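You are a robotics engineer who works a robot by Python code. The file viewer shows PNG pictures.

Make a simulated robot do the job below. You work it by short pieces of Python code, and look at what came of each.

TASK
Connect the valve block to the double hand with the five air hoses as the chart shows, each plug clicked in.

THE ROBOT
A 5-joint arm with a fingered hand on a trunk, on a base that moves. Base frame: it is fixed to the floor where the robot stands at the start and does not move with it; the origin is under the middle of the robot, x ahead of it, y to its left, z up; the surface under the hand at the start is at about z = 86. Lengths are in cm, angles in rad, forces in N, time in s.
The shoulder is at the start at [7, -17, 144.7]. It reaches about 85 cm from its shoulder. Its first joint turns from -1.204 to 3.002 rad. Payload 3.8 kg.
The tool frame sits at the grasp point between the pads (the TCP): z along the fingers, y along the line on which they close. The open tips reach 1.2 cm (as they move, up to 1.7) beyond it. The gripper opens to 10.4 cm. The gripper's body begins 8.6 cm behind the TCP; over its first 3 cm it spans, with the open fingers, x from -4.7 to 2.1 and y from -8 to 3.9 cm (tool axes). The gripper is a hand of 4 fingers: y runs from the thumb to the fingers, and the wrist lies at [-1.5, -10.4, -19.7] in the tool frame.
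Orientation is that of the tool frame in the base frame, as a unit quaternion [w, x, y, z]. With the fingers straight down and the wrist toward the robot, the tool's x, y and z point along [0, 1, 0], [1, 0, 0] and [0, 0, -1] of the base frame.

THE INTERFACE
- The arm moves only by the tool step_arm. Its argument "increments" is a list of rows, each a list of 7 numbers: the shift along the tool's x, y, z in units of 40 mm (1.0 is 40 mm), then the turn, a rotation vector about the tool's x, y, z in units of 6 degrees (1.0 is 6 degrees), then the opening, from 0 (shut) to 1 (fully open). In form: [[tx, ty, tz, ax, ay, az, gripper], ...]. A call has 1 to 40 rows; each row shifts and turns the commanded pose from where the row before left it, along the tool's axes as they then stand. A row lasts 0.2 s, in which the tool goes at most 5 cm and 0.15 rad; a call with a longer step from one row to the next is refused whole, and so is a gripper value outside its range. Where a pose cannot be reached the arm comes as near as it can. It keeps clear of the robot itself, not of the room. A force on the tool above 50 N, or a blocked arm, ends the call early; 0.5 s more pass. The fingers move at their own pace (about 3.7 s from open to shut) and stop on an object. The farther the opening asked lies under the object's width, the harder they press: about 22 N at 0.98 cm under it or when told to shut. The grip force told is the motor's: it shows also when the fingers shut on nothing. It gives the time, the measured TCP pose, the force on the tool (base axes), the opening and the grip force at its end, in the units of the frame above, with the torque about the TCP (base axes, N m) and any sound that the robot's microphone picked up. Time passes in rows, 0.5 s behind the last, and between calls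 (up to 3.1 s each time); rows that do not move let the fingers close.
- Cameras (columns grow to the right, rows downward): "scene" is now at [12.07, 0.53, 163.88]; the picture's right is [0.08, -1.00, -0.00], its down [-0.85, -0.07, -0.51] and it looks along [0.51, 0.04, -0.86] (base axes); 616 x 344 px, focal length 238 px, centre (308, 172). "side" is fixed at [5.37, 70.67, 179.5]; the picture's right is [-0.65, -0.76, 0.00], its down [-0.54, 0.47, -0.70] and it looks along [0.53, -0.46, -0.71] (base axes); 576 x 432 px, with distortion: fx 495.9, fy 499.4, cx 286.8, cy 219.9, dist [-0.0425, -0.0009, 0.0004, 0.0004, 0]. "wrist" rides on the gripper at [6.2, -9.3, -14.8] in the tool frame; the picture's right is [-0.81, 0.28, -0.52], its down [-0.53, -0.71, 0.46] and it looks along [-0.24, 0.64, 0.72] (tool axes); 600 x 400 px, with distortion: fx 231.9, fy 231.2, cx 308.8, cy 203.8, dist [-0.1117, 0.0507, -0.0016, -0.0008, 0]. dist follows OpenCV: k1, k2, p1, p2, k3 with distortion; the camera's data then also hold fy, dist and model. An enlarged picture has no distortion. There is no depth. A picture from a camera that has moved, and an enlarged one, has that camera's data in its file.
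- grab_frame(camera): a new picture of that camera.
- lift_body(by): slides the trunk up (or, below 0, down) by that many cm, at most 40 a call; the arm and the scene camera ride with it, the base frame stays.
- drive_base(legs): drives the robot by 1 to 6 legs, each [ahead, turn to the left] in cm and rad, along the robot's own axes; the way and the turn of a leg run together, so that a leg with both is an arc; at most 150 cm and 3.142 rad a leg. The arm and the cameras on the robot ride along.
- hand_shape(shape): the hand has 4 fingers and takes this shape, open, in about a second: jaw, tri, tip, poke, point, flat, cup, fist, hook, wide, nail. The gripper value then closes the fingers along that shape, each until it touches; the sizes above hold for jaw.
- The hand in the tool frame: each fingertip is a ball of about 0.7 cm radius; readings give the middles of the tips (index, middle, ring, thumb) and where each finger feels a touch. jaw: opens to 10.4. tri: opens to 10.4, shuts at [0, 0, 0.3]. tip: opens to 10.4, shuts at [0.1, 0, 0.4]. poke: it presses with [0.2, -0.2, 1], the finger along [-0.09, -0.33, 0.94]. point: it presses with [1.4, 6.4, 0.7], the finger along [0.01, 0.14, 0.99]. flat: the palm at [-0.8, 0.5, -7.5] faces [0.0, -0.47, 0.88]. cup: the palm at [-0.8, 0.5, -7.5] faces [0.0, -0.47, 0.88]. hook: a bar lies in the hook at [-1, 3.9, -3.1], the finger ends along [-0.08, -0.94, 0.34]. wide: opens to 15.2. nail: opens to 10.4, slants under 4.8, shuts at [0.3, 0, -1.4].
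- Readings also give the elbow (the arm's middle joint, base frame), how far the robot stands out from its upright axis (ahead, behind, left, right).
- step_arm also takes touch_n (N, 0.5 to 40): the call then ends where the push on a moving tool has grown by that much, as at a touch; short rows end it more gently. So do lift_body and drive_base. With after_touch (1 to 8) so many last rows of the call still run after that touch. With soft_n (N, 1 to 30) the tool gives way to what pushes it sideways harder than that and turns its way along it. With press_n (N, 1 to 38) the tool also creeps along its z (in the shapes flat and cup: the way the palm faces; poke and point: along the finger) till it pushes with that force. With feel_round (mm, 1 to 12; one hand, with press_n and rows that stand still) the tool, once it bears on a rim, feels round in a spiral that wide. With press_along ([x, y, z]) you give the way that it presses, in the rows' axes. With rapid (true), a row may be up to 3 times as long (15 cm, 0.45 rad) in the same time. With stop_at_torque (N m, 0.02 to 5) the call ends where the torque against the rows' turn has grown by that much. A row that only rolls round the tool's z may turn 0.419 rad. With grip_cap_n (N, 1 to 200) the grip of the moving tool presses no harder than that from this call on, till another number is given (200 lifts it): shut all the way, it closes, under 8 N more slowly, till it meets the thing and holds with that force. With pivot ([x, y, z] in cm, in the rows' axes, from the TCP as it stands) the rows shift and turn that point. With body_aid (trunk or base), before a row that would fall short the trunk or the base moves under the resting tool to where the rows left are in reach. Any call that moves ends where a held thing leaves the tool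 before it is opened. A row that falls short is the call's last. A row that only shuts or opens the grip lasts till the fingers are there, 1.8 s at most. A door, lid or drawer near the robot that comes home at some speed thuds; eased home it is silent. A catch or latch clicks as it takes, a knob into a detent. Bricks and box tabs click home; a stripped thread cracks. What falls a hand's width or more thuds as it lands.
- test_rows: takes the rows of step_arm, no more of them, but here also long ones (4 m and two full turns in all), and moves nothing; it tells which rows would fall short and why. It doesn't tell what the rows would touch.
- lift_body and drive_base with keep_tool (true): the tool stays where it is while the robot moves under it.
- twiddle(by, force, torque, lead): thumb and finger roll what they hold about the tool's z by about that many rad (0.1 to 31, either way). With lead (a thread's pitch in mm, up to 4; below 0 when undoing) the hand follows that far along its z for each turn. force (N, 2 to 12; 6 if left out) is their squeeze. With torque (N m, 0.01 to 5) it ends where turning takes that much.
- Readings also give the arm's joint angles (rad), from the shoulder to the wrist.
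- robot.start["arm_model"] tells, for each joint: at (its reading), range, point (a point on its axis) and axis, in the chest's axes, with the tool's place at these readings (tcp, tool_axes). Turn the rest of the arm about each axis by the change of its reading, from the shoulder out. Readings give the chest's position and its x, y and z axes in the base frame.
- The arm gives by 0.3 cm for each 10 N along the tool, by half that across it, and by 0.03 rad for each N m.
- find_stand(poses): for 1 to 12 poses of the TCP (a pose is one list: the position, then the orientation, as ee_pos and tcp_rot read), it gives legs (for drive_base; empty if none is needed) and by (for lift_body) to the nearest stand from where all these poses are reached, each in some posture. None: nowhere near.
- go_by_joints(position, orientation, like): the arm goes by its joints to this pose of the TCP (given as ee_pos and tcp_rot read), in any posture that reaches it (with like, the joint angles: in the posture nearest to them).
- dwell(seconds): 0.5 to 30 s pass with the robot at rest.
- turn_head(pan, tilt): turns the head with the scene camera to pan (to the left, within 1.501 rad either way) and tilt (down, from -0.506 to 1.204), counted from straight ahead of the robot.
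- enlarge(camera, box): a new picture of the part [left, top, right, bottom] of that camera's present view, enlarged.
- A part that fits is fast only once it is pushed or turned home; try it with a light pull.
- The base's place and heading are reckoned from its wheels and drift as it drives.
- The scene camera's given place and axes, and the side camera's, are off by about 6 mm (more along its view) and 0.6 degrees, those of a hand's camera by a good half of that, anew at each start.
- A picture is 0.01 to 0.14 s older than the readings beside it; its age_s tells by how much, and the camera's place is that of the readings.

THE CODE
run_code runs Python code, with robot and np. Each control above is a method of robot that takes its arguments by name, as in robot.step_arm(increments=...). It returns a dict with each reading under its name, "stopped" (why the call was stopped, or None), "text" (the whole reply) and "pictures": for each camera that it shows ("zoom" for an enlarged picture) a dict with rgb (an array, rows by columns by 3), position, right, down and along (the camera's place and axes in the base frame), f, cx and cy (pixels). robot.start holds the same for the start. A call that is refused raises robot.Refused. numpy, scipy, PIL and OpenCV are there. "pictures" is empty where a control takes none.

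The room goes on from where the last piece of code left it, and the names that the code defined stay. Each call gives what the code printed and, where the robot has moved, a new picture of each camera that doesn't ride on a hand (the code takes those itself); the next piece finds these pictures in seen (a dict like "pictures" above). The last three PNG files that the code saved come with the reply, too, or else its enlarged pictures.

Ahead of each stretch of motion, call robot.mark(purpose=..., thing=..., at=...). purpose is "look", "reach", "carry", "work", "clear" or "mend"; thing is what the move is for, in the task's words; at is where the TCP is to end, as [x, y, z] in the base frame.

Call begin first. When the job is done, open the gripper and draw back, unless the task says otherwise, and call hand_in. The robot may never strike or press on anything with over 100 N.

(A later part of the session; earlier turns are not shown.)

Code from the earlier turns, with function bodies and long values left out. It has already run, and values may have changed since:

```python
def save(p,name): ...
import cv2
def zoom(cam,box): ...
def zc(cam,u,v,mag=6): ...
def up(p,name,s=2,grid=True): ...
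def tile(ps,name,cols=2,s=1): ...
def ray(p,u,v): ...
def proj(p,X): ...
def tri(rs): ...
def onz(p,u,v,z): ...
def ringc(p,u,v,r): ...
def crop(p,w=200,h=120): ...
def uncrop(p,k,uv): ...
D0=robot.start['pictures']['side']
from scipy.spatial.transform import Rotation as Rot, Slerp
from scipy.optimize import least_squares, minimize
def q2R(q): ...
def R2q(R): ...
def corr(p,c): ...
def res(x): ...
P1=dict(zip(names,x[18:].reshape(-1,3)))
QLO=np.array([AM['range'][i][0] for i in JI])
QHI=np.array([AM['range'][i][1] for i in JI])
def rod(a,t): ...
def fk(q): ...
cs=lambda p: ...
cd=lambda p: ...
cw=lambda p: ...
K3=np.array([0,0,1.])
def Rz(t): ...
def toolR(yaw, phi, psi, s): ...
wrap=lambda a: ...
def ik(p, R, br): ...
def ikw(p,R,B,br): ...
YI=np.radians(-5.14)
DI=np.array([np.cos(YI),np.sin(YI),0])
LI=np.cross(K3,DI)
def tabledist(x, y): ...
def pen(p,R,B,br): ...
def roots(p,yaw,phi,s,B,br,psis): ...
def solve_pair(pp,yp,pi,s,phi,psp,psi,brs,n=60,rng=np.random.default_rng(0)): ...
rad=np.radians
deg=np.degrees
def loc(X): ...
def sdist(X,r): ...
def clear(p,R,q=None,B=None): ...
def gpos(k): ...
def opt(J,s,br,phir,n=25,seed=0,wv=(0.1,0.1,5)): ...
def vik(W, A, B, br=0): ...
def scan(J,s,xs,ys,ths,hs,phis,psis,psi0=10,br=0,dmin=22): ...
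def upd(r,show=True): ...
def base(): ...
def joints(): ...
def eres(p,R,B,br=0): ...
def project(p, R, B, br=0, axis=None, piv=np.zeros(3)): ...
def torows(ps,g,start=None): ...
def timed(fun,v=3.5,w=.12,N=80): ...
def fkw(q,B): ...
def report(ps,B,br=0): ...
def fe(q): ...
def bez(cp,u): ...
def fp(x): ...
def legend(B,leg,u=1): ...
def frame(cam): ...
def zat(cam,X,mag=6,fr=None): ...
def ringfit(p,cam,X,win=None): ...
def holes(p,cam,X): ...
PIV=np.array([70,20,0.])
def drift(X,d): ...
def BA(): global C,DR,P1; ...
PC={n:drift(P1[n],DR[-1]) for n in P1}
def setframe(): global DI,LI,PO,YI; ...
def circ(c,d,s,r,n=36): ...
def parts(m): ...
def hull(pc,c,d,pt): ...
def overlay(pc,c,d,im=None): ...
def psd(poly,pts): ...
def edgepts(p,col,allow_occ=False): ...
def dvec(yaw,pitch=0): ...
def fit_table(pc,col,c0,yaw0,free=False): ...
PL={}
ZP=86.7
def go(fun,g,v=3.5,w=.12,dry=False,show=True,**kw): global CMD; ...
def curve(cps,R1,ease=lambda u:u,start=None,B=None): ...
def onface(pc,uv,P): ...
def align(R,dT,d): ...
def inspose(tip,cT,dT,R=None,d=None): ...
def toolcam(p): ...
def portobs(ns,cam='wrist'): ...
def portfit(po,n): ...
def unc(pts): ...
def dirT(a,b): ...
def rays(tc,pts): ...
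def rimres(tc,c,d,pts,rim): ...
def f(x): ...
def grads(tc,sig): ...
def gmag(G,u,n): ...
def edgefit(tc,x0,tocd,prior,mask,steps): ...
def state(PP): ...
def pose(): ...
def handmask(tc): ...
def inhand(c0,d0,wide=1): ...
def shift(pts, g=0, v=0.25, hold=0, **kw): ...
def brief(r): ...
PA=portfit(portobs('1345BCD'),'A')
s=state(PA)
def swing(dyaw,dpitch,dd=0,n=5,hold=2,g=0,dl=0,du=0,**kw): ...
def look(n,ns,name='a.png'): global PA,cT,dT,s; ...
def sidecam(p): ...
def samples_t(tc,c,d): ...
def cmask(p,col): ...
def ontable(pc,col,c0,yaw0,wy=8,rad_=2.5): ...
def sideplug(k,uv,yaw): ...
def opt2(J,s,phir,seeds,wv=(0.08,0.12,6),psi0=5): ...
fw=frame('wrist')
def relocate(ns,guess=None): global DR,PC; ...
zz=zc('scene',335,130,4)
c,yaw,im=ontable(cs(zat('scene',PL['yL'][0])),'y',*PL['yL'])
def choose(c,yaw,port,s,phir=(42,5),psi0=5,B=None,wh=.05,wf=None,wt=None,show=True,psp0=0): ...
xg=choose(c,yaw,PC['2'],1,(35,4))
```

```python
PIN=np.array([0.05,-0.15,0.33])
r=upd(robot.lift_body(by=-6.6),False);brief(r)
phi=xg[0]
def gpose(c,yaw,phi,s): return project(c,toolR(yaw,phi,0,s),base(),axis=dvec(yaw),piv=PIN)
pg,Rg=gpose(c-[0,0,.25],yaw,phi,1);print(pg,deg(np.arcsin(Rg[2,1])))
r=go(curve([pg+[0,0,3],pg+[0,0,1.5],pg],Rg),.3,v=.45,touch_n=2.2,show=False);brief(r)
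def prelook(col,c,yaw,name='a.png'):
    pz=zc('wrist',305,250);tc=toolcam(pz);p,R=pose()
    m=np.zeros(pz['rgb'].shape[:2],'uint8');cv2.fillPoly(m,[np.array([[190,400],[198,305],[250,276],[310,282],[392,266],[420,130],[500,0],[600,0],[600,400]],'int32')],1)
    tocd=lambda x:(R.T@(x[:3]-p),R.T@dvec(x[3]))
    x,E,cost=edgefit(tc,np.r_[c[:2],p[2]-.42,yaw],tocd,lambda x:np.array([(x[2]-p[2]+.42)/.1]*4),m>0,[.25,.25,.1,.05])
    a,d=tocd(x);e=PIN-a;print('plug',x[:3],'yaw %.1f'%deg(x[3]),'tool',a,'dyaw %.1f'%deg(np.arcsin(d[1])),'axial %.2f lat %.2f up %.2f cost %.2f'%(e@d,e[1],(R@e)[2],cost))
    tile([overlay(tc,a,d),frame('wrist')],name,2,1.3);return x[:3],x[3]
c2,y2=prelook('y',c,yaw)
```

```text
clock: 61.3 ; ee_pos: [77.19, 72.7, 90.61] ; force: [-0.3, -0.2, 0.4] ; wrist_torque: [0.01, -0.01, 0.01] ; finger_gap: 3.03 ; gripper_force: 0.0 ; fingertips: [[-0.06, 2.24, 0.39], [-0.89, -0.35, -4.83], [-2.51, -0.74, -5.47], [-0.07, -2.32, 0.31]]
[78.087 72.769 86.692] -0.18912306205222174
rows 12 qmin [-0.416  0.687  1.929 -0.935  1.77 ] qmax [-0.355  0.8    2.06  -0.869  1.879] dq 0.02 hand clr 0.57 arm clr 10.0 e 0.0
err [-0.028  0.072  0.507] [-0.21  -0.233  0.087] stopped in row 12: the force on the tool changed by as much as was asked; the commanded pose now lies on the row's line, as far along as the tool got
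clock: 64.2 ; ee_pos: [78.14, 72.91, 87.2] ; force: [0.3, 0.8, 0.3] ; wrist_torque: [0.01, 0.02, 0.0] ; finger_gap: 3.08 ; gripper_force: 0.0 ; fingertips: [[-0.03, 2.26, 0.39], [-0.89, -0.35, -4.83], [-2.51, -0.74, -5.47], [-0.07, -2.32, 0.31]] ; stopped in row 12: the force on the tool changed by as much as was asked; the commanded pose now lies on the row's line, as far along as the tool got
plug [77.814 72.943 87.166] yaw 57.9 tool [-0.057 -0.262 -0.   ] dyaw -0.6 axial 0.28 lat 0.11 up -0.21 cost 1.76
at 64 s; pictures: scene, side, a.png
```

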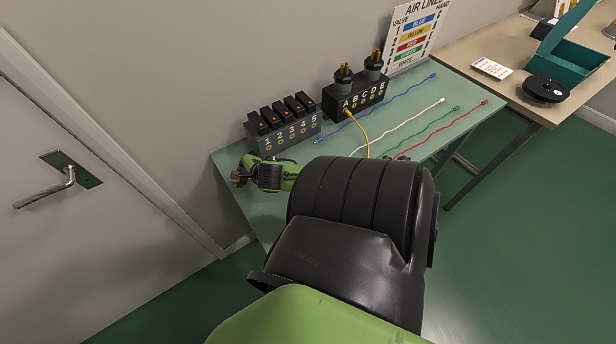

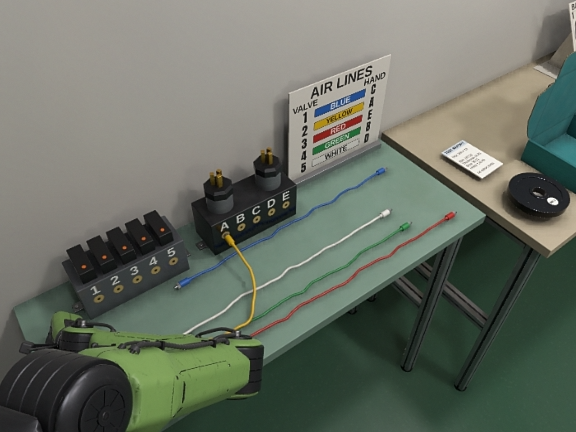

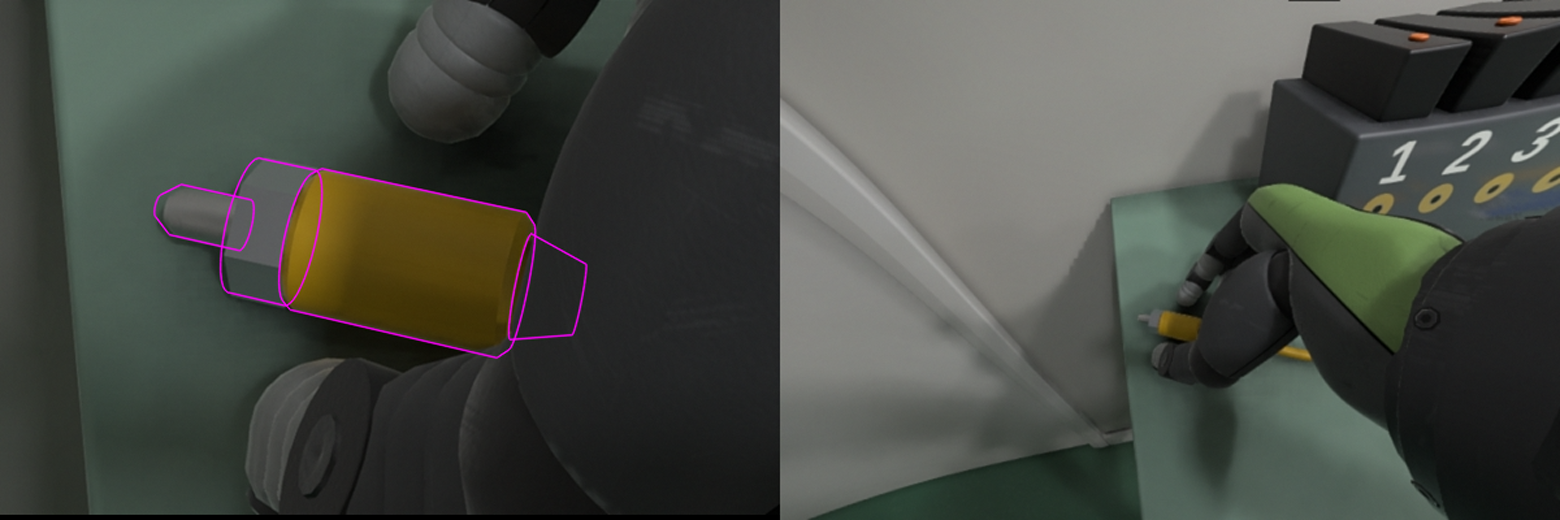

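```python
def fingermask(shape):
    m=np.zeros(shape[:2],'uint8');cv2.fillPoly(m,[np.array([[200,400],[205,250],[245,210],[290,196],[345,204],[392,204],[418,120],[495,0],[600,0],[600,400]],'int32')],1);return m>0
def inhand(c0,d0,wide=1,ymid=-.22):
    tc=toolcam(zc('wrist',305,250));mid=np.array([.1,ymid,.3])
    m=fingermask(tc['rgb'].shape);k=1.2 if d0[0]<0 else -1.
    tocd=lambda x:(x[:3]+k*dirT(x[3],x[4]),dirT(x[3],x[4]))
    def prior(x):
        c,d=tocd(x);e=mid-c;e=e-(e@d)*d;return np.r_[[e[1]/(.08 if d0[0]<0 else .03)]*(6 if d0[0]<0 else 15)]
    x,E,cost=edgefit(tc,np.r_[c0-k*d0,np.arctan2(d0[2],d0[0]),np.arcsin(d0[1])],tocd,prior,m,np.array([.15,.03,.2,.07,.05])*wide)
    c,d=tocd(x);e=mid-c
    print('inhand c',c,'phi %.1f yaw %.1f'%(deg(np.arctan2(d[2],abs(d[0]))),deg(x[4])),'tip',c+2.78*d,'axial %.2f'%(e@d),'off',e-(e@d)*d,'cost %.2f n %d'%(cost,len(E)))
    im=overlay(tc,c,d,np.clip(tc['rgb'].astype(float)*1.3,0,255));x0=150 if d0[0]<0 else 90;im=cv2.resize(im[40:340,x0:x0+300],None,fx=2,fy=2,interpolation=cv2.INTER_CUBIC)
    for u in E: cv2.circle(im,tuple(((u-[x0,40])*2+.5).round().astype(int).tolist()),1,(0,255,255),-1)
    return c,d,im
def rimres(tc,c,d,pts,rim):
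    o=tc['position'];r=[];sc=tc['f']/((c-o)@tc['along'])
    for k,uv in pts.items():
        if len(uv)==0: continue
        if k in('side','pin'):
            n=np.cross(rays(tc,uv),d);n/=np.linalg.norm(n,axis=1)[:,None];r+=list((abs(n@(c-o))-(rim[0,1] if k=='side' else .25))*2)
        else:
            r+=list(psd(proj(tc,circ(c,d,rim[k,0],rim[k,1],72)),uv)/sc*1.2)
    return np.array(r)
def samples(tc,c,d):
    k,u,n=samples_t(tc,c,d);v=tc['position']-c
    if v@d/np.linalg.norm(v)>-.35:
        a=v-(v@d)*d;a/=np.linalg.norm(a);b=np.cross(d,a)
        X=np.array([c+s_*d+.25*sg*b for sg in(1,-1) for s_ in np.linspace(2.05,2.5,10)]);u2=proj(tc,X);t=proj(tc,X+.01*d)-u2;t/=np.linalg.norm(t,axis=1)[:,None]
        k=k+['pin']*20;u=np.r_[u,u2];n=np.r_[n,np.c_[t[:,1],-t[:,0]]]
    return k,u,n
r=upd(robot.step_arm(increments=[[0,0,0,0,0,0,0]]*2),False);brief(r)
cT,dT,im=inhand(np.array([-.15,-.2,.3]),dirT(phi,0));tile([im],'a.png',1)
```

```text
clock: 66.7 ; ee_pos: [78.03, 72.76, 87.28] ; force: [0.7, 0.5, -0.5] ; mean force: [-0.03, 0.17, 1.07] ; wrist_torque: [0.01, -0.01, -0.02] ; finger_gap: 0.86 ; gripper_force: 10.4 ; fingertips: [[0.13, 0.94, 0.42], [-0.75, -0.24, -5.78], [-2.53, -0.5, -6.54], [0.05, -1.52, 0.25]] ; touch: [[0.12, 0.54, 0.45], -, -, [-0.04, -0.9, 0.43]]
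inhand c [-0.189 -0.219  0.451] phi 37.8 yaw -1.2 tip [ 2.007 -0.278  2.154] axial 0.14 off [ 0.182  0.002 -0.234] cost 0.70 n 65
at 67 s; pictures: scene, side, a.png
```

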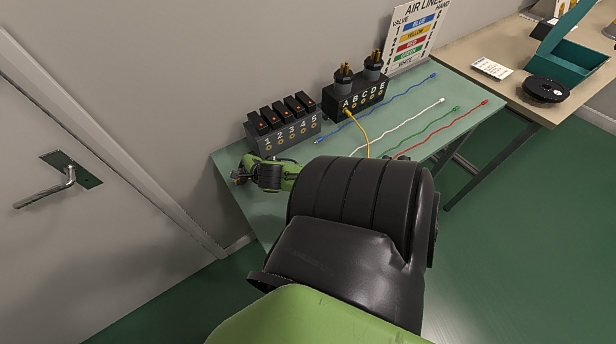

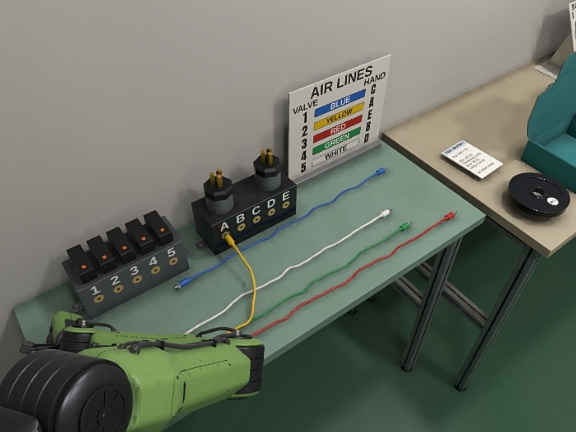

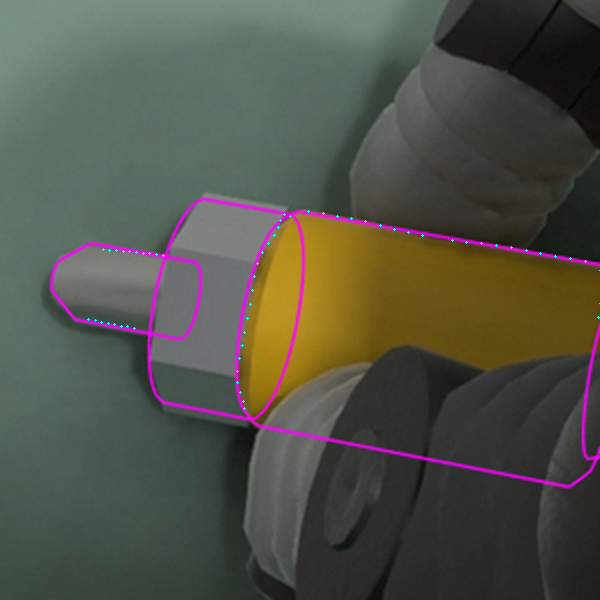

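```python
robot.mark(purpose='carry',thing='yellow air hose, left plug, to valve port 2',at=(PC['2']-3.5*DI).round(1).tolist())
p,R=pose()
r=go(curve([p+[0,0,2],p+[-1,-.5,4.5]],R),0,v=1,show=False);brief(r)
cT,dT,im=inhand(cT,dT);tile([im,zat('scene',pose()[0])],'a.png',2,1.3)
```

```text
rows 7 qmin [-0.43   0.703  1.95  -0.977  1.782] qmax [-0.357  0.846  2.099 -0.885  1.933] dq 0.04 hand clr 1.32 arm clr 10.6 e 0.0
err [-0.082 -0.026  0.061] [ 0.158  0.017 -0.376] None
clock: 68.8 ; ee_pos: [77.12, 72.21, 91.73] ; force: [0.3, 0.4, 0.2] ; wrist_torque: [0.03, 0.01, -0.03] ; finger_gap: 0.88 ; gripper_force: 9.4 ; fingertips: [[0.13, 0.94, 0.42], [-0.89, -0.19, -5.89], [-2.48, -0.32, -6.57], [0.05, -1.52, 0.25]] ; touch: [[0.04, 0.49, 0.38], -, -, [-0.03, -0.97, 0.35]]
inhand c [-0.199 -0.214  0.493] phi 36.0 yaw -0.3 tip [ 2.051 -0.226  2.126] axial 0.13 off [ 0.195 -0.005 -0.269] cost 0.51 n 57
at 69 s; pictures: scene, side, a.png
```

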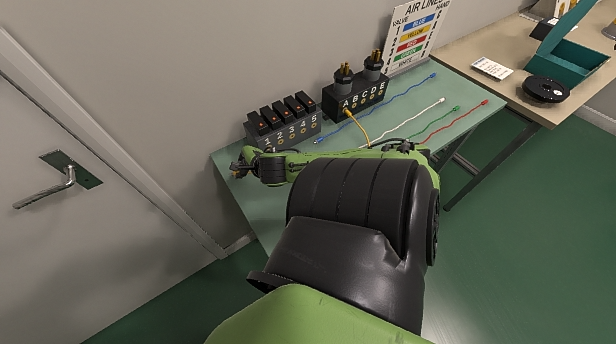

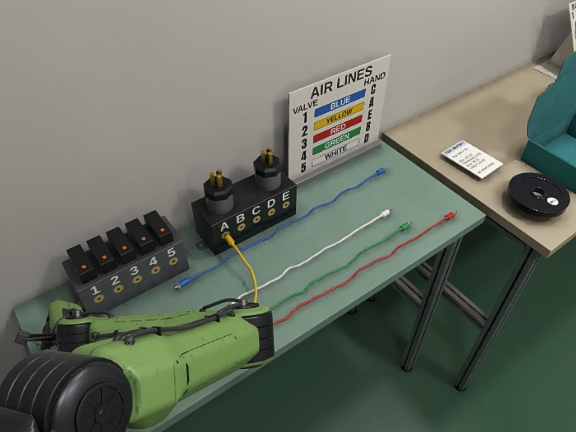

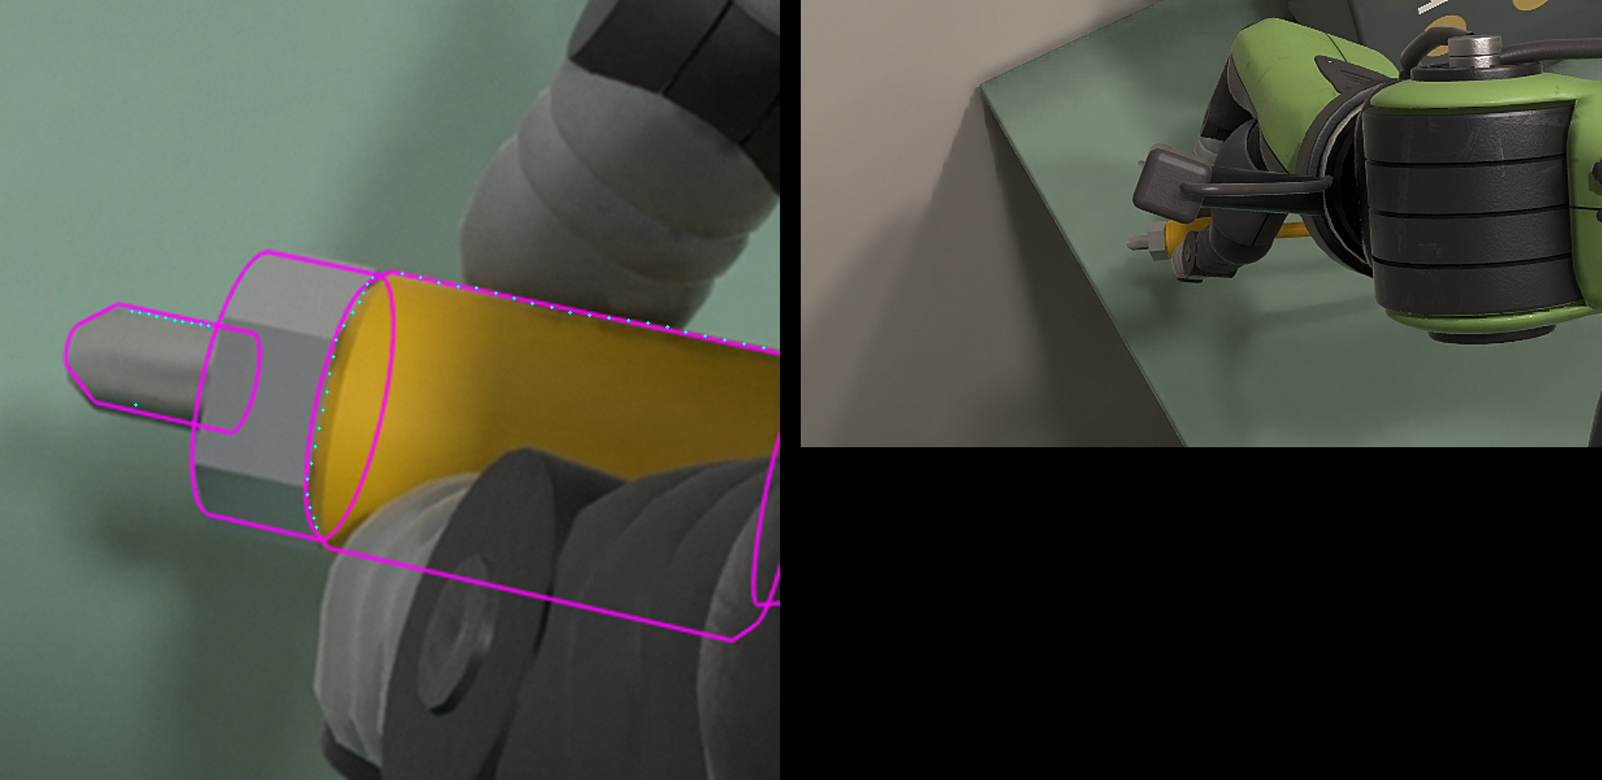

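```python
pa,Ra=inspose(PC['2']-1.3*DI,cT,dT,toolR(YI,phi,0,1));p,R=pose()
r=go(curve([p+[-6,-2,6],pa-5*DI+[0,7,6],pa-2*DI,pa],Ra,ease=lambda u:min(1,u/.75)),0,v=2,w=.09,show=False);brief(r)
def look(n,ns,name='a.png',wide=1.2):
    global PA,cT,dT,s
    PA=portfit(portobs(ns),n);cT,dT,im=inhand(cT,dT,wide);s=state(PA);tile([im,zc('wrist',290,235,2.5)],name,2,1)
look('2','12345BCDE')
```

```text
rows 16 qmin [-0.555  0.862  2.063 -1.833  1.976] qmax [-0.42   1.012  2.376 -1.026  2.752] dq 0.12 hand clr 3.86 arm clr 13.7 e 0.0
err [ 0.131  0.021 -0.065] [-0.134  0.597  0.165] None
clock: 72.6 ; ee_pos: [74.97, 55.32, 91.88] ; force: [-0.2, -1.0, -0.8] ; wrist_torque: [0.0, 0.0, -0.03] ; finger_gap: 0.86 ; gripper_force: 9.8 ; fingertips: [[0.13, 0.94, 0.42], [-0.89, -0.19, -5.89], [-2.48, -0.32, -6.57], [0.11, -1.53, 0.26]] ; touch: [[0.15, 0.52, 0.44], -, -, [0.07, -0.95, 0.35]]
1 left -0.14 up 0.19 1.26 | 2 left -0.10 up 0.23 1.28 | 3 left -0.04 up 0.24 1.28 | 4 left 0.06 up 0.26 1.43 | 5 left 0.19 up 0.30 1.47 | 
portfit [ 0.05  -0.162  0.108  0.265  0.253] sd [0.018 0.017 0.037] cost 1.2
inhand c [-0.14  -0.224  0.431] phi 34.0 yaw 0.9 tip [ 2.165 -0.18   1.985] axial 0.13 off [ 0.136  0.002 -0.202] cost 0.56 n 57
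PIN depth -1.22 left 0.15 up -0.02 | yaw -1.0 pitch 1.4 roll -1.0
at 73 s; pictures: scene, side, a.png
```

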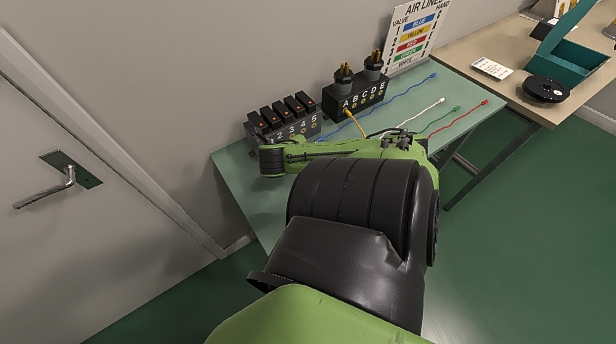

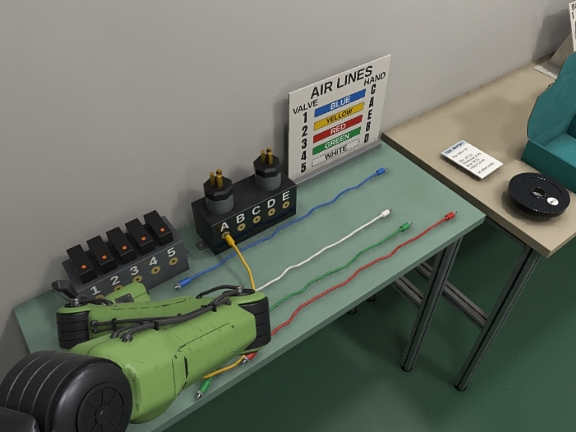

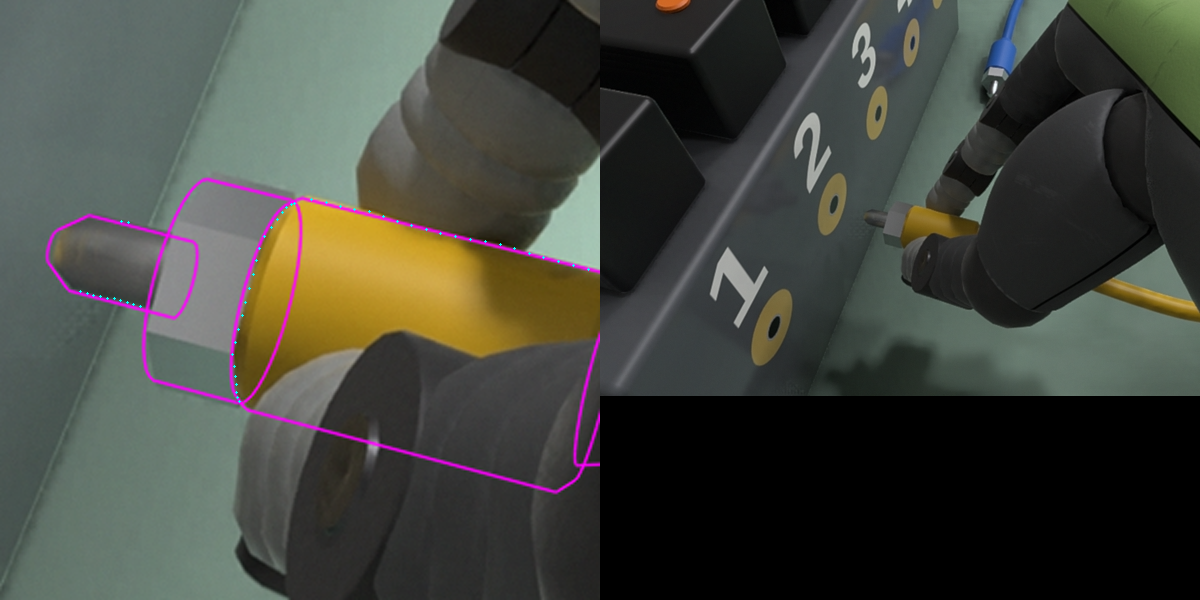

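```python
z=zoom('side',[160,300,320,420]);tile([z],'a.png',1,2)
for uv in [(205,388),(251,356),(196,407),(270,362)]: print(loc(onz(sidecam(D0),*uv,ZP)))
```

```text
[[-28.885  -9.415  86.7  ]]
[[-28.319 -20.65   86.7  ]]
[[-31.257  -6.083  86.7  ]]
[[-31.74  -23.078  86.7  ]]
at 73 s; pictures: a.png
```

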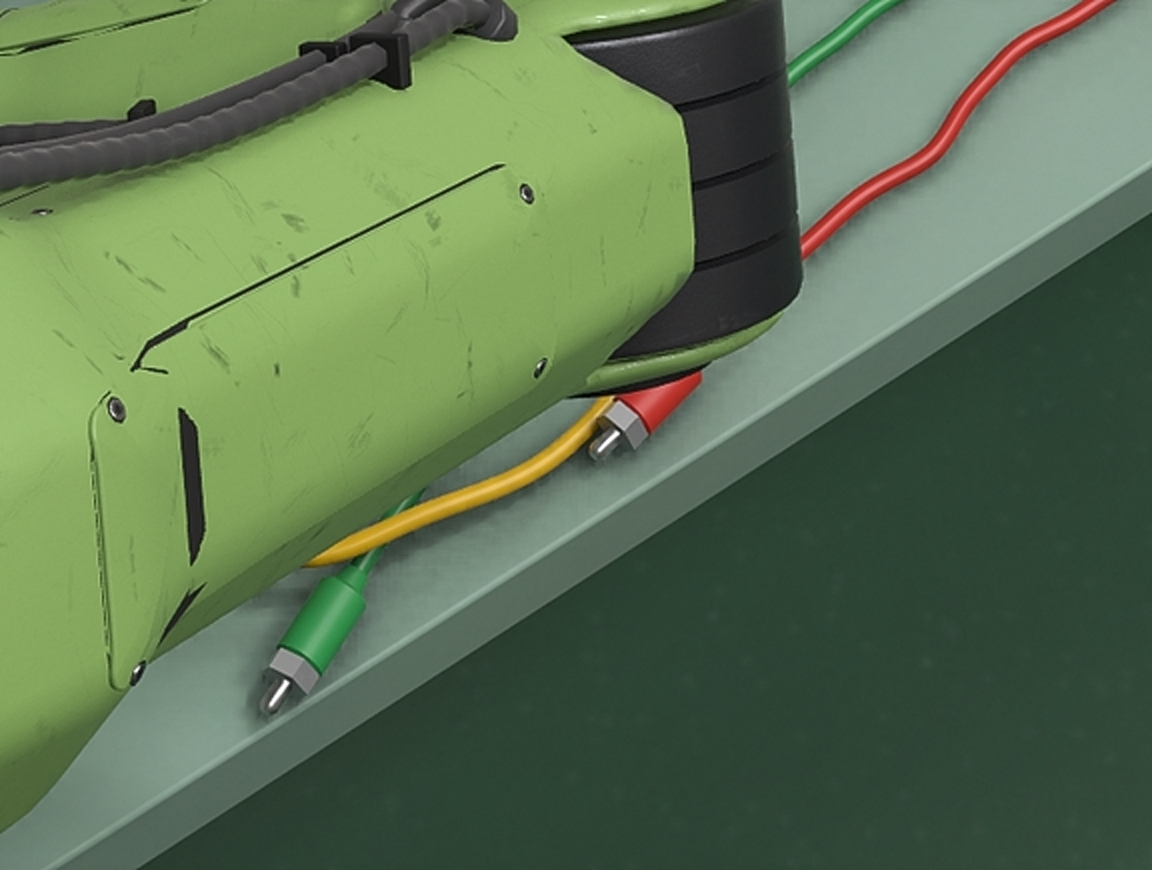

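```python
robot.mark(purpose='work',thing='yellow air hose, plug into valve port 2',at=(PC['2']-1.8*DI).round(1).tolist())
r=shift([[-s[0]-.3,-s[1],-s[2]],[-s[0]+.5,-s[1],-s[2]]],v=.3,hold=2,touch_n=6)
look('2','12345')
```

```text
clock: 74.9 ; ee_pos: [76.61, 54.91, 92.06] ; force: [-2.6, -1.2, -0.9] ; mean force: [-3.05, -1.11, -0.29] ; wrist_torque: [-0.02, 0.04, 0.0] ; finger_gap: 0.89 ; gripper_force: 21.9 ; fingertips: [[0.13, 0.94, 0.42], [-0.89, -0.19, -5.89], [-2.48, -0.32, -6.57], [-0.02, -1.29, 0.19]] ; touch: [[0.03, 0.59, 0.39], -, -, [-0.13, -0.87, 0.24]]
1 left -0.14 up 0.24 1.25 | 3 left 0.03 up 0.33 1.36 | 4 left 0.17 up 0.40 1.39 | 5 left 0.35 up 0.43 1.53 | 
portfit [ 0.08  -0.185  0.08   0.279  0.136] sd [0.016 0.017 0.041] cost 1.2
inhand c [-0.242 -0.215  0.303] phi 36.6 yaw -1.4 tip [ 1.99  -0.282  1.96 ] axial 0.27 off [ 0.123  0.002 -0.165] cost 0.65 n 50
PIN depth 0.29 left -0.02 up -0.10 | yaw 1.2 pitch -0.9 roll -0.7
at 75 s; pictures: scene, side, a.png
```

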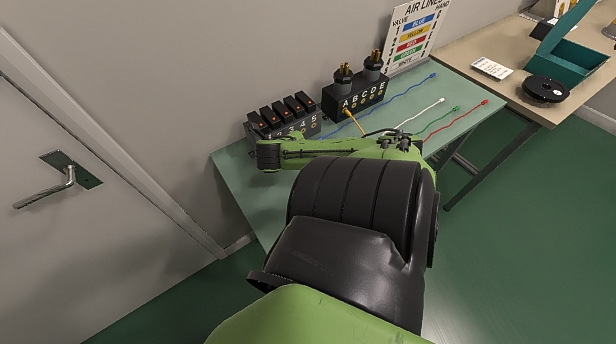

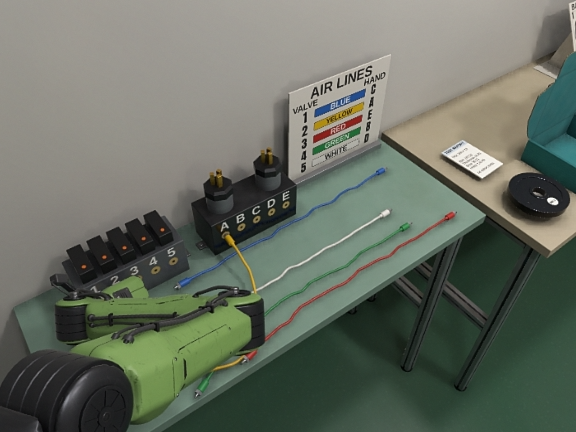

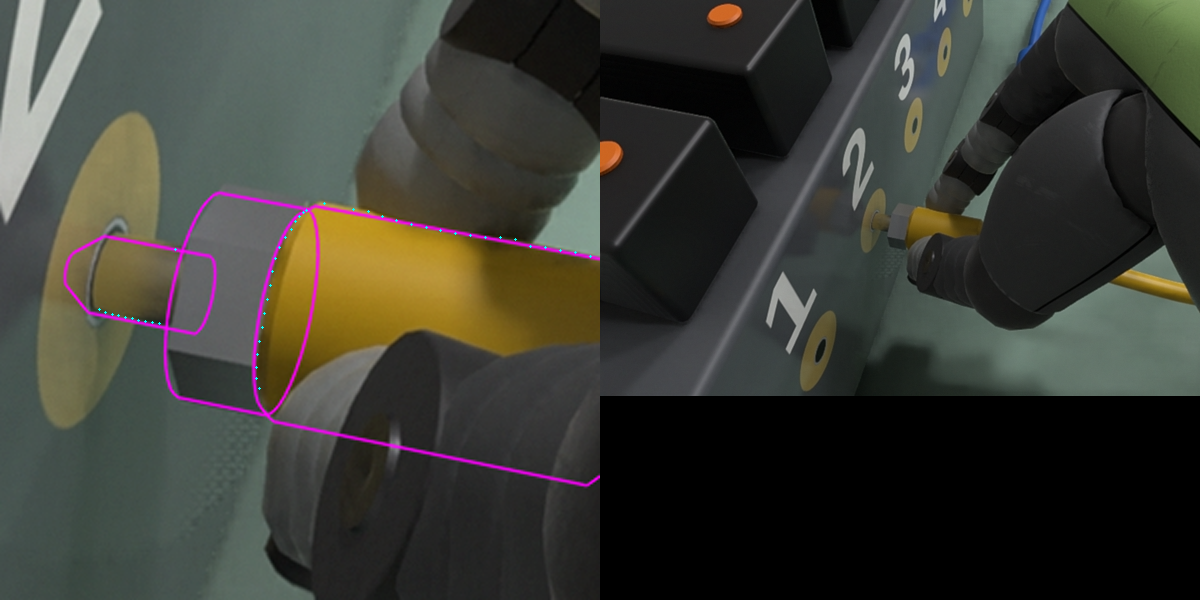

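```python
def swing(dyaw,dpitch,dd=0,n=5,hold=2,g=0,dl=0,du=0,**kw):
    p,R=pose();piv=np.array([.1,-.22,.3]);t0=p+R@piv;d=R@dT;B=base()
    start=project(t0,R,B,axis=d,piv=piv);ps=[]
    for u in np.arange(1,n+1)/n:
        Q=Rz(rad(dyaw)*u)@rod(-LI,rad(dpitch)*u);ps.append(project(t0+u*(dd*DI+dl*LI+du*K3),Q@R,B,axis=Q@d,piv=piv))
    ps+=[ps[-1]]*hold;report(ps,B)
    r=upd(robot.step_arm(increments=torows(ps,g,start=start),**kw),False);brief(r)
    F=np.array(r.get('mean force',r['force']));print('F axial %.1f left %.1f up %.1f'%(F@DI,F@LI,F[2]));return r
r=swing(-8,0,dd=1.1,dl=0,du=-.05,n=6,hold=3);look('2','1345')
```

```text
rows 9 qmin [-0.339  0.837  1.927 -1.8    2.682] qmax [-0.239  0.89   1.988 -1.727  2.688] dq 0.02 hand clr 0.52 arm clr 10.1 e 0.0
clock: 77.0 ; ee_pos: [77.18, 55.03, 92.04] ; force: [-9.5, 0.0, -0.5] ; mean force: [-11.23, -0.44, 0.47] ; wrist_torque: [-0.03, 0.02, 0.0] ; finger_gap: 0.83 ; gripper_force: 22.6 ; fingertips: [[0.13, 0.94, 0.42], [-0.89, -0.19, -5.89], [-2.48, -0.32, -6.57], [-0.2, -1.36, 0.15]] ; touch: [[0.0, 0.55, 0.38], -, -, [-0.22, -0.94, 0.3]] ; heard: snap
F axial -11.2 left -1.4 up 0.5
1 left -0.22 up -0.21 1.21 | 3 left -0.27 up -0.05 1.58 | 4 left -0.20 up 0.04 1.33 | 5 left -0.09 up 0.12 1.28 | 
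portfit [-0.065 -0.121  0.145  0.292  0.175] sd [0.011 0.017 0.042] cost 0.9
inhand c [-0.385 -0.178  0.144] phi 39.8 yaw -4.9 tip [ 1.743 -0.418  1.916] axial 0.47 off [ 0.122 -0.001 -0.146] cost 0.91 n 36
PIN depth 0.85 left -0.14 up -0.12 | yaw -3.0 pitch -4.2 roll -2.4
at 77 s; pictures: scene, side, a.png
```

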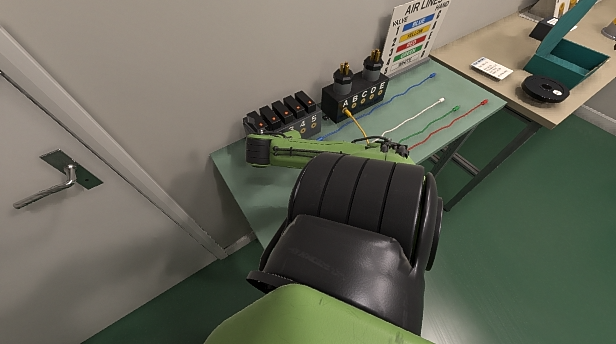

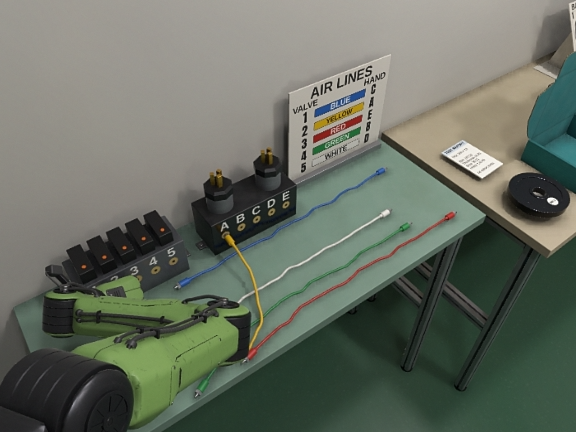

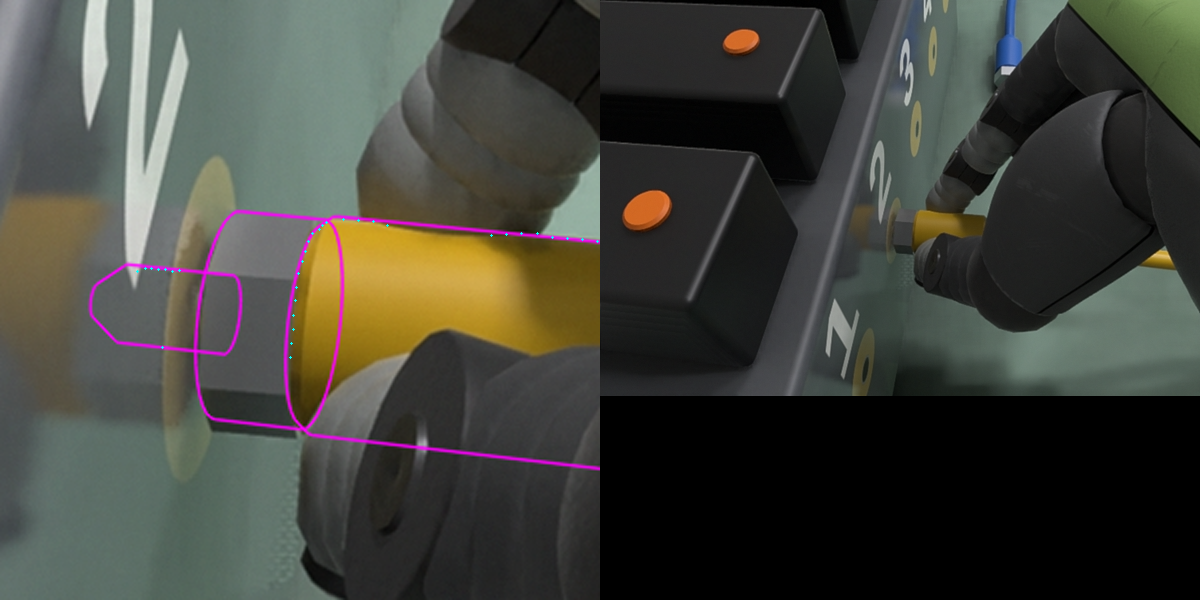

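```python
r=swing(8,0,dd=-1.1,n=5,hold=2);look('2','1345')
```

```text
rows 7 qmin [-0.364  0.847  1.955 -1.798  2.68 ] qmax [-0.264  0.902  2.012 -1.721  2.683] dq 0.03 hand clr 1.29 arm clr 11.0 e 0.0
clock: 78.5 ; ee_pos: [76.87, 55.05, 91.78] ; force: [4.7, 0.8, -0.3] ; mean force: [5.19, -0.03, -1.45] ; wrist_torque: [0.01, 0.02, 0.03] ; finger_gap: 0.81 ; gripper_force: 22.1 ; fingertips: [[0.0, 0.72, 0.38], [-0.89, -0.19, -5.89], [-2.48, -0.32, -6.57], [0.27, -1.41, 0.17]] ; touch: [[0.09, 0.44, 0.35], -, -, [0.28, -1.02, 0.3]]
F axial 5.2 left 0.4 up -1.4
1 left -0.11 up 0.11 1.3 | 3 left -0.02 up 0.24 1.41 | 4 left 0.13 up 0.33 1.59 | 5 left 0.28 up 0.39 1.38 | 
portfit [ 0.01  -0.096  0.152  0.373  0.13 ] sd [0.015 0.017 0.041] cost 1.3
inhand c [-0.029 -0.221  0.516] phi 36.1 yaw 5.0 tip [2.208 0.02  2.149] axial -0.02 off [ 0.148  0.003 -0.203] cost 0.55 n 51
PIN depth 0.98 left -0.13 up -0.17 | yaw -4.5 pitch -0.3 roll -1.0
at 79 s; pictures: scene, side, a.png
```

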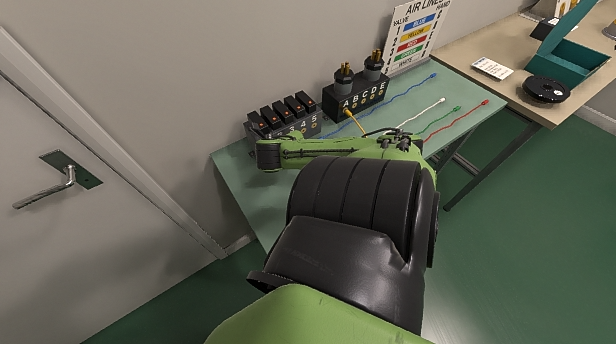

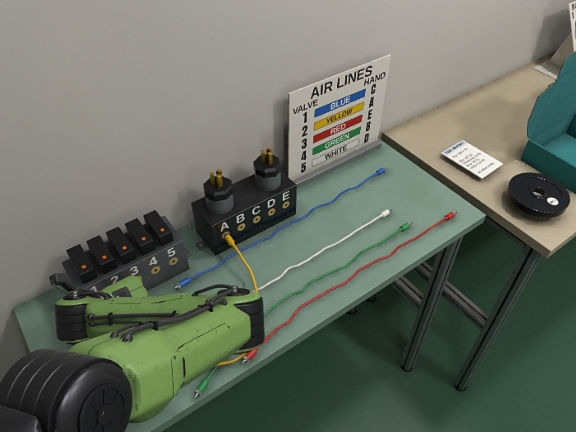

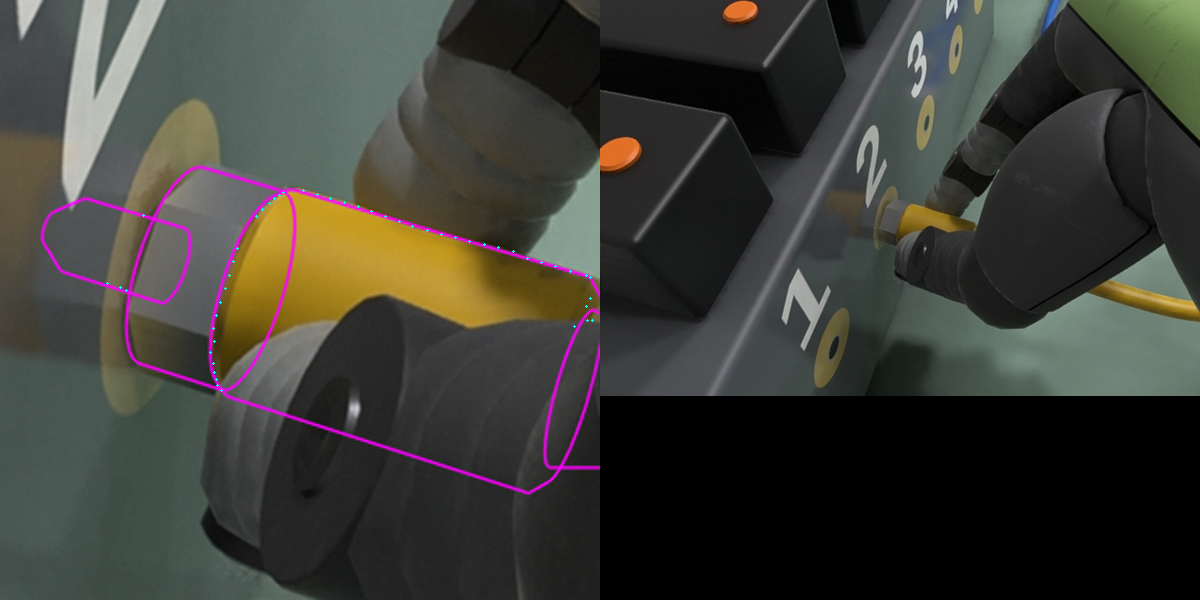

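```python
c,yaw=PL['bL'];print(loc(c),deg(yaw))
xg=choose(c-2.2*DI,yaw,PC['1'],1,(35,4),wh=5)
pe=c-4*DI+[0,0,8];Re=toolR(yaw,xg[0],0,1)
robot.mark(purpose='clear',thing='yellow air hose, plug in valve port 2',at=(pose()[0]+[0,0,5]).round(1).tolist())
r=upd(robot.step_arm(increments=[[0,0,0,0,0,0,.27]]),False);brief(r)
robot.mark(purpose='reach',thing='blue air hose, left plug',at=(c-2.2*DI+[0,0,.4]).round(1).tolist())
p,R=pose()
r=go(curve([p-1.5*DI+[0,0,6],pe+[0,4,3],pe],Re,ease=lambda u:max(0,(u-.15)/.85)),lambda u:np.interp(u,[0,.35,.9],[.27,.27,.65]),v=2.5)
tile([frame('wrist')],'a.png',1,2);tile([zat('side',pe,4),zat('scene',pe,4)],'b.png',2,1.5)
```

```text
[[ -3.291 -18.237  86.7  ]] 87.3007768714962
cost 1.5 phi,psp,psi,psi2 [40.789  0.288 12.791 15.798] dh,df,dt [0.05 0.   0.  ]
    [-0.719  1.153  0.811  0.905  2.014] -0.0002
    [-0.361  0.828  2.074 -1.633  2.815] -0.0
    [-0.221  0.75   1.994 -1.749  2.863] -0.0
clock: 80.3 ; ee_pos: [76.85, 55.05, 91.93] ; force: [-0.2, 0.4, 0.5] ; mean force: [1.11, -0.15, -0.59] ; wrist_torque: [-0.01, 0.01, 0.05] ; finger_gap: 2.78 ; gripper_force: 0.1 ; fingertips: [[-0.04, 2.1, 0.38], [-0.78, -0.4, -4.81], [-2.56, -0.66, -5.62], [-0.01, -2.27, 0.31]]
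Traceback (most recent call last):
  File "code14", line 36, in timed
    us=np.linspace(0,1,N+1);ps=[fun(u) for u in us]
                                ~~~^^^
  File "code23", line 15, in <lambda>
    return lambda u:project(bez([p0]+list(cps),u),sl(float(np.clip(ease(u),0,1))).as_matrix(),B)
                    ~~~~~~~^^^^^^^^^^^^^^^^^^^^^^^^^^^^^^^^^^^^^^^^^^^^^^^^^^^^^^^^^^^^^^^^^^^^^
  File "code14", line 23, in project
    e=eres(p-R@piv,R,B,br)
  File "code14", line 18, in eres
    if o is None: raise ValueError('out of reach %s'%p)
                  ^^^^^^^^^^^^^^^^^^^^^^^^^^^^^^^^^^^^^
ValueError: out of reach [75.311 53.635 95.069]
at 80 s; pictures: scene, side
```

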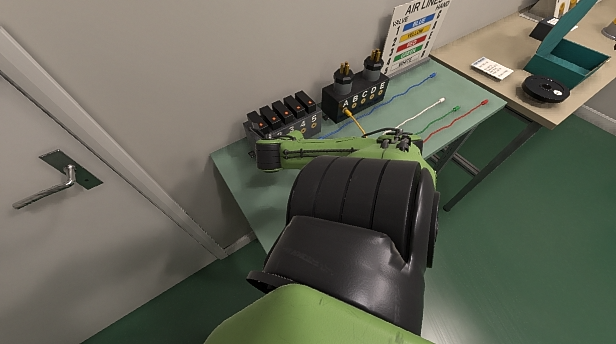

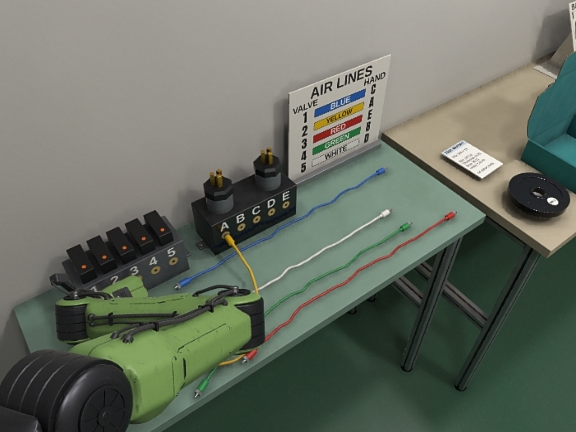

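```python
from scipy.interpolate import CubicSpline
def ikn(p,R,B,q0,wr=4,wq=.05,lim=.04):
    def f(q):
        P,Q=fkw(q,B);return np.r_[(P-p)*3,Rot.from_matrix(Q@R.T).as_rotvec()*wr,(q-q0)*wq,np.maximum(0,QLO+lim-q)*200,np.maximum(0,q-QHI+lim)*200,max(0,q[1]-1.4)*10]
    return least_squares(f,q0,max_nfev=25).x
def curve(cps,R1,ease=lambda u:u,start=None,B=None,n=16):
    p0,R0=start or pose();B=base() if B is None else B;sl=Slerp([0,1],Rot.from_matrix([R0,R1]))
    us=np.linspace(0,1,n+1);q=joints() if start is None else ikw(p0,R0,B,0)[0];qs=[]
    for u in us:
        q=ikn(bez([p0]+list(cps),u),sl(float(np.clip(ease(u),0,1))).as_matrix(),B,q);qs.append(q)
    sp=CubicSpline(us,qs);return lambda u:fkw(sp(u),B)
def go(fun,g,v=3.5,w=.12,dry=False,show=False,minclr=None,**kw):
    ps=timed(fun,v,w);B=base();report(ps,B)
    gs=g(np.arange(1,len(ps)+1)/len(ps)) if callable(g) else g
    rows=torows(ps,gs,start=fun(0));t=robot.test_rows(increments=rows)['text']
    cl=min(clear(*x).min() for x in ps)
    if 'every row' not in t or dry or (minclr is not None and cl<minclr): print(t);raise RuntimeError('not run')
    global CMD
    CMD=ps[-1]
    r=upd(robot.step_arm(increments=rows,**kw),False);p,R=pose();brief(r)
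    print('err',p-CMD[0],deg(Rot.from_matrix(R@CMD[1].T).as_rotvec()));return r
pe=c-5*DI+[0,1,6];p,R=pose()
fun=curve([p-2*DI+[0,0,5],pe+[0,7,3],pe],Re,ease=lambda u:max(0,(u-.1)/.9))
for u in np.linspace(0,1,9):
    P,Q=fun(u);d=Q@dirT(xg[0],0);print(loc(P)[0],ikw(P,Q,base(),0)[0],deg([np.arctan2(d[1],d[0]),np.arcsin(d[2]),np.arcsin(Q[2,1])]).round(0),clear(P,Q).min().round(1))
```

```text
[-2.102 -4.895 91.781] [-0.361  0.904  1.995 -1.695  2.684] [-4. -5. -1.] 1.8
[-2.969 -5.138 93.378] [-0.435  0.972  2.069 -1.705  2.74 ] [-2. -3.  1.] 2.6
[-4.007 -5.838 94.451] [-0.723  1.234  2.151 -1.531  2.963] [ 9. -2.  3.] 3.2
[-5.113 -6.946 95.047] [-0.847  1.364  2.184 -1.561  2.964] [14. -7. 10.] 3.9
[-6.198 -8.424 95.216] [-0.918  1.419  2.196 -1.614  2.965] [ 14. -10.  15.] 5.0
[ -7.162 -10.231  95.01 ] [-0.965  1.439  2.188 -1.656  2.923] [ 13. -15.  19.] 5.8
[ -7.908 -12.321  94.476] [-1.007  1.452  2.16  -1.673  2.825] [ 14. -21.  24.] 6.3
[ -8.337 -14.653  93.663] [-1.046  1.464  2.111 -1.658  2.7  ] [ 14. -29.  27.] 6.1
[ -8.353 -17.183  92.618] [-1.074  1.473  2.04  -1.607  2.521] [ 15. -39.  29.] 5.0
at 80 s; pictures: none, as the robot has not moved
```

```python
def curve(cps,R1,ease=lambda u:u,q1=None,q0=None,B=None,n=16,wr=3,wq=1.5):
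    B=base() if B is None else B
    if q0 is None: q0=ikn(*pose(),B,joints(),wr=40,wq=.01,lim=0)
    p0,R0=fkw(q0,B)
    q1=ikn(cps[-1],R1,B,q0 if q1 is None else q1,wr=8,wq=.01);R1=fkw(q1,B)[1]
    sl=Slerp([0,1],Rot.from_matrix([R0,R1]));us=np.linspace(0,1,n+1);qs=[]
    for u in us:
        e=float(np.clip(ease(u),0,1));qs.append(ikn(bez([p0]+list(cps),u),sl(e).as_matrix(),B,q0+(q1-q0)*e,wr=wr,wq=wq,lim=.03))
    sp=CubicSpline(us,qs);f=lambda u:fkw(sp(u),B);f.q=sp;return f
def showpath(fun,d0,n=9):
    for u in np.linspace(0,1,n):
        P,Q=fun(u);d=Q@d0;print(loc(P)[0].round(1),fun.q(u).round(2),deg([np.arctan2(d[1],d[0]),np.arcsin(d[2]),np.arcsin(Q[2,1])]).round(0),clear(P,Q).min().round(1))
qg=ikw(*gpose(c-2.2*DI,yaw,xg[0],1),base(),0)[0]
fun=curve([p-2*DI+[0,0,5],pe+[0,7,3],pe],Re,ease=lambda u:max(0,(u-.1)/.9),q1=qg);showpath(fun,dirT(xg[0],0))
```

```text
[-2.1 -4.9 91.8] [-0.36  0.9   1.99 -1.7   2.68] [-4. -5. -1.] 1.8
[-3.  -5.1 93.4] [-0.42  0.96  2.07 -1.72  2.72] [-2. -4.  1.] 2.6
[-4.  -5.8 94.4] [-0.63  1.15  2.14 -1.61  2.81] [ 8. -5.  6.] 3.2
[-5.1 -6.9 95. ] [-0.78  1.29  2.18 -1.6   2.86] [13. -8. 11.] 4.0
[-6.2 -8.4 95.2] [-0.88  1.38  2.19 -1.63  2.86] [ 15. -13.  16.] 4.8
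[ -7.1 -10.3  95. ] [-0.83  1.32  0.95  1.16  2.58] [ 85.  22. -24.] 0.9
[ -7.9 -12.4  94.5] [-0.81  1.29  0.88  1.21  2.42] [ 91.  20. -17.] 1.8
[ -8.3 -14.7  93.7] [-0.79  1.26  0.81  1.24  2.26] [ 95.  16. -10.] 2.7
[ -8.4 -17.2  92.7] [-0.77  1.23  0.74  1.25  2.1 ] [98. 10. -4.] 2.9
at 80 s; pictures: none, as the robot has not moved
```

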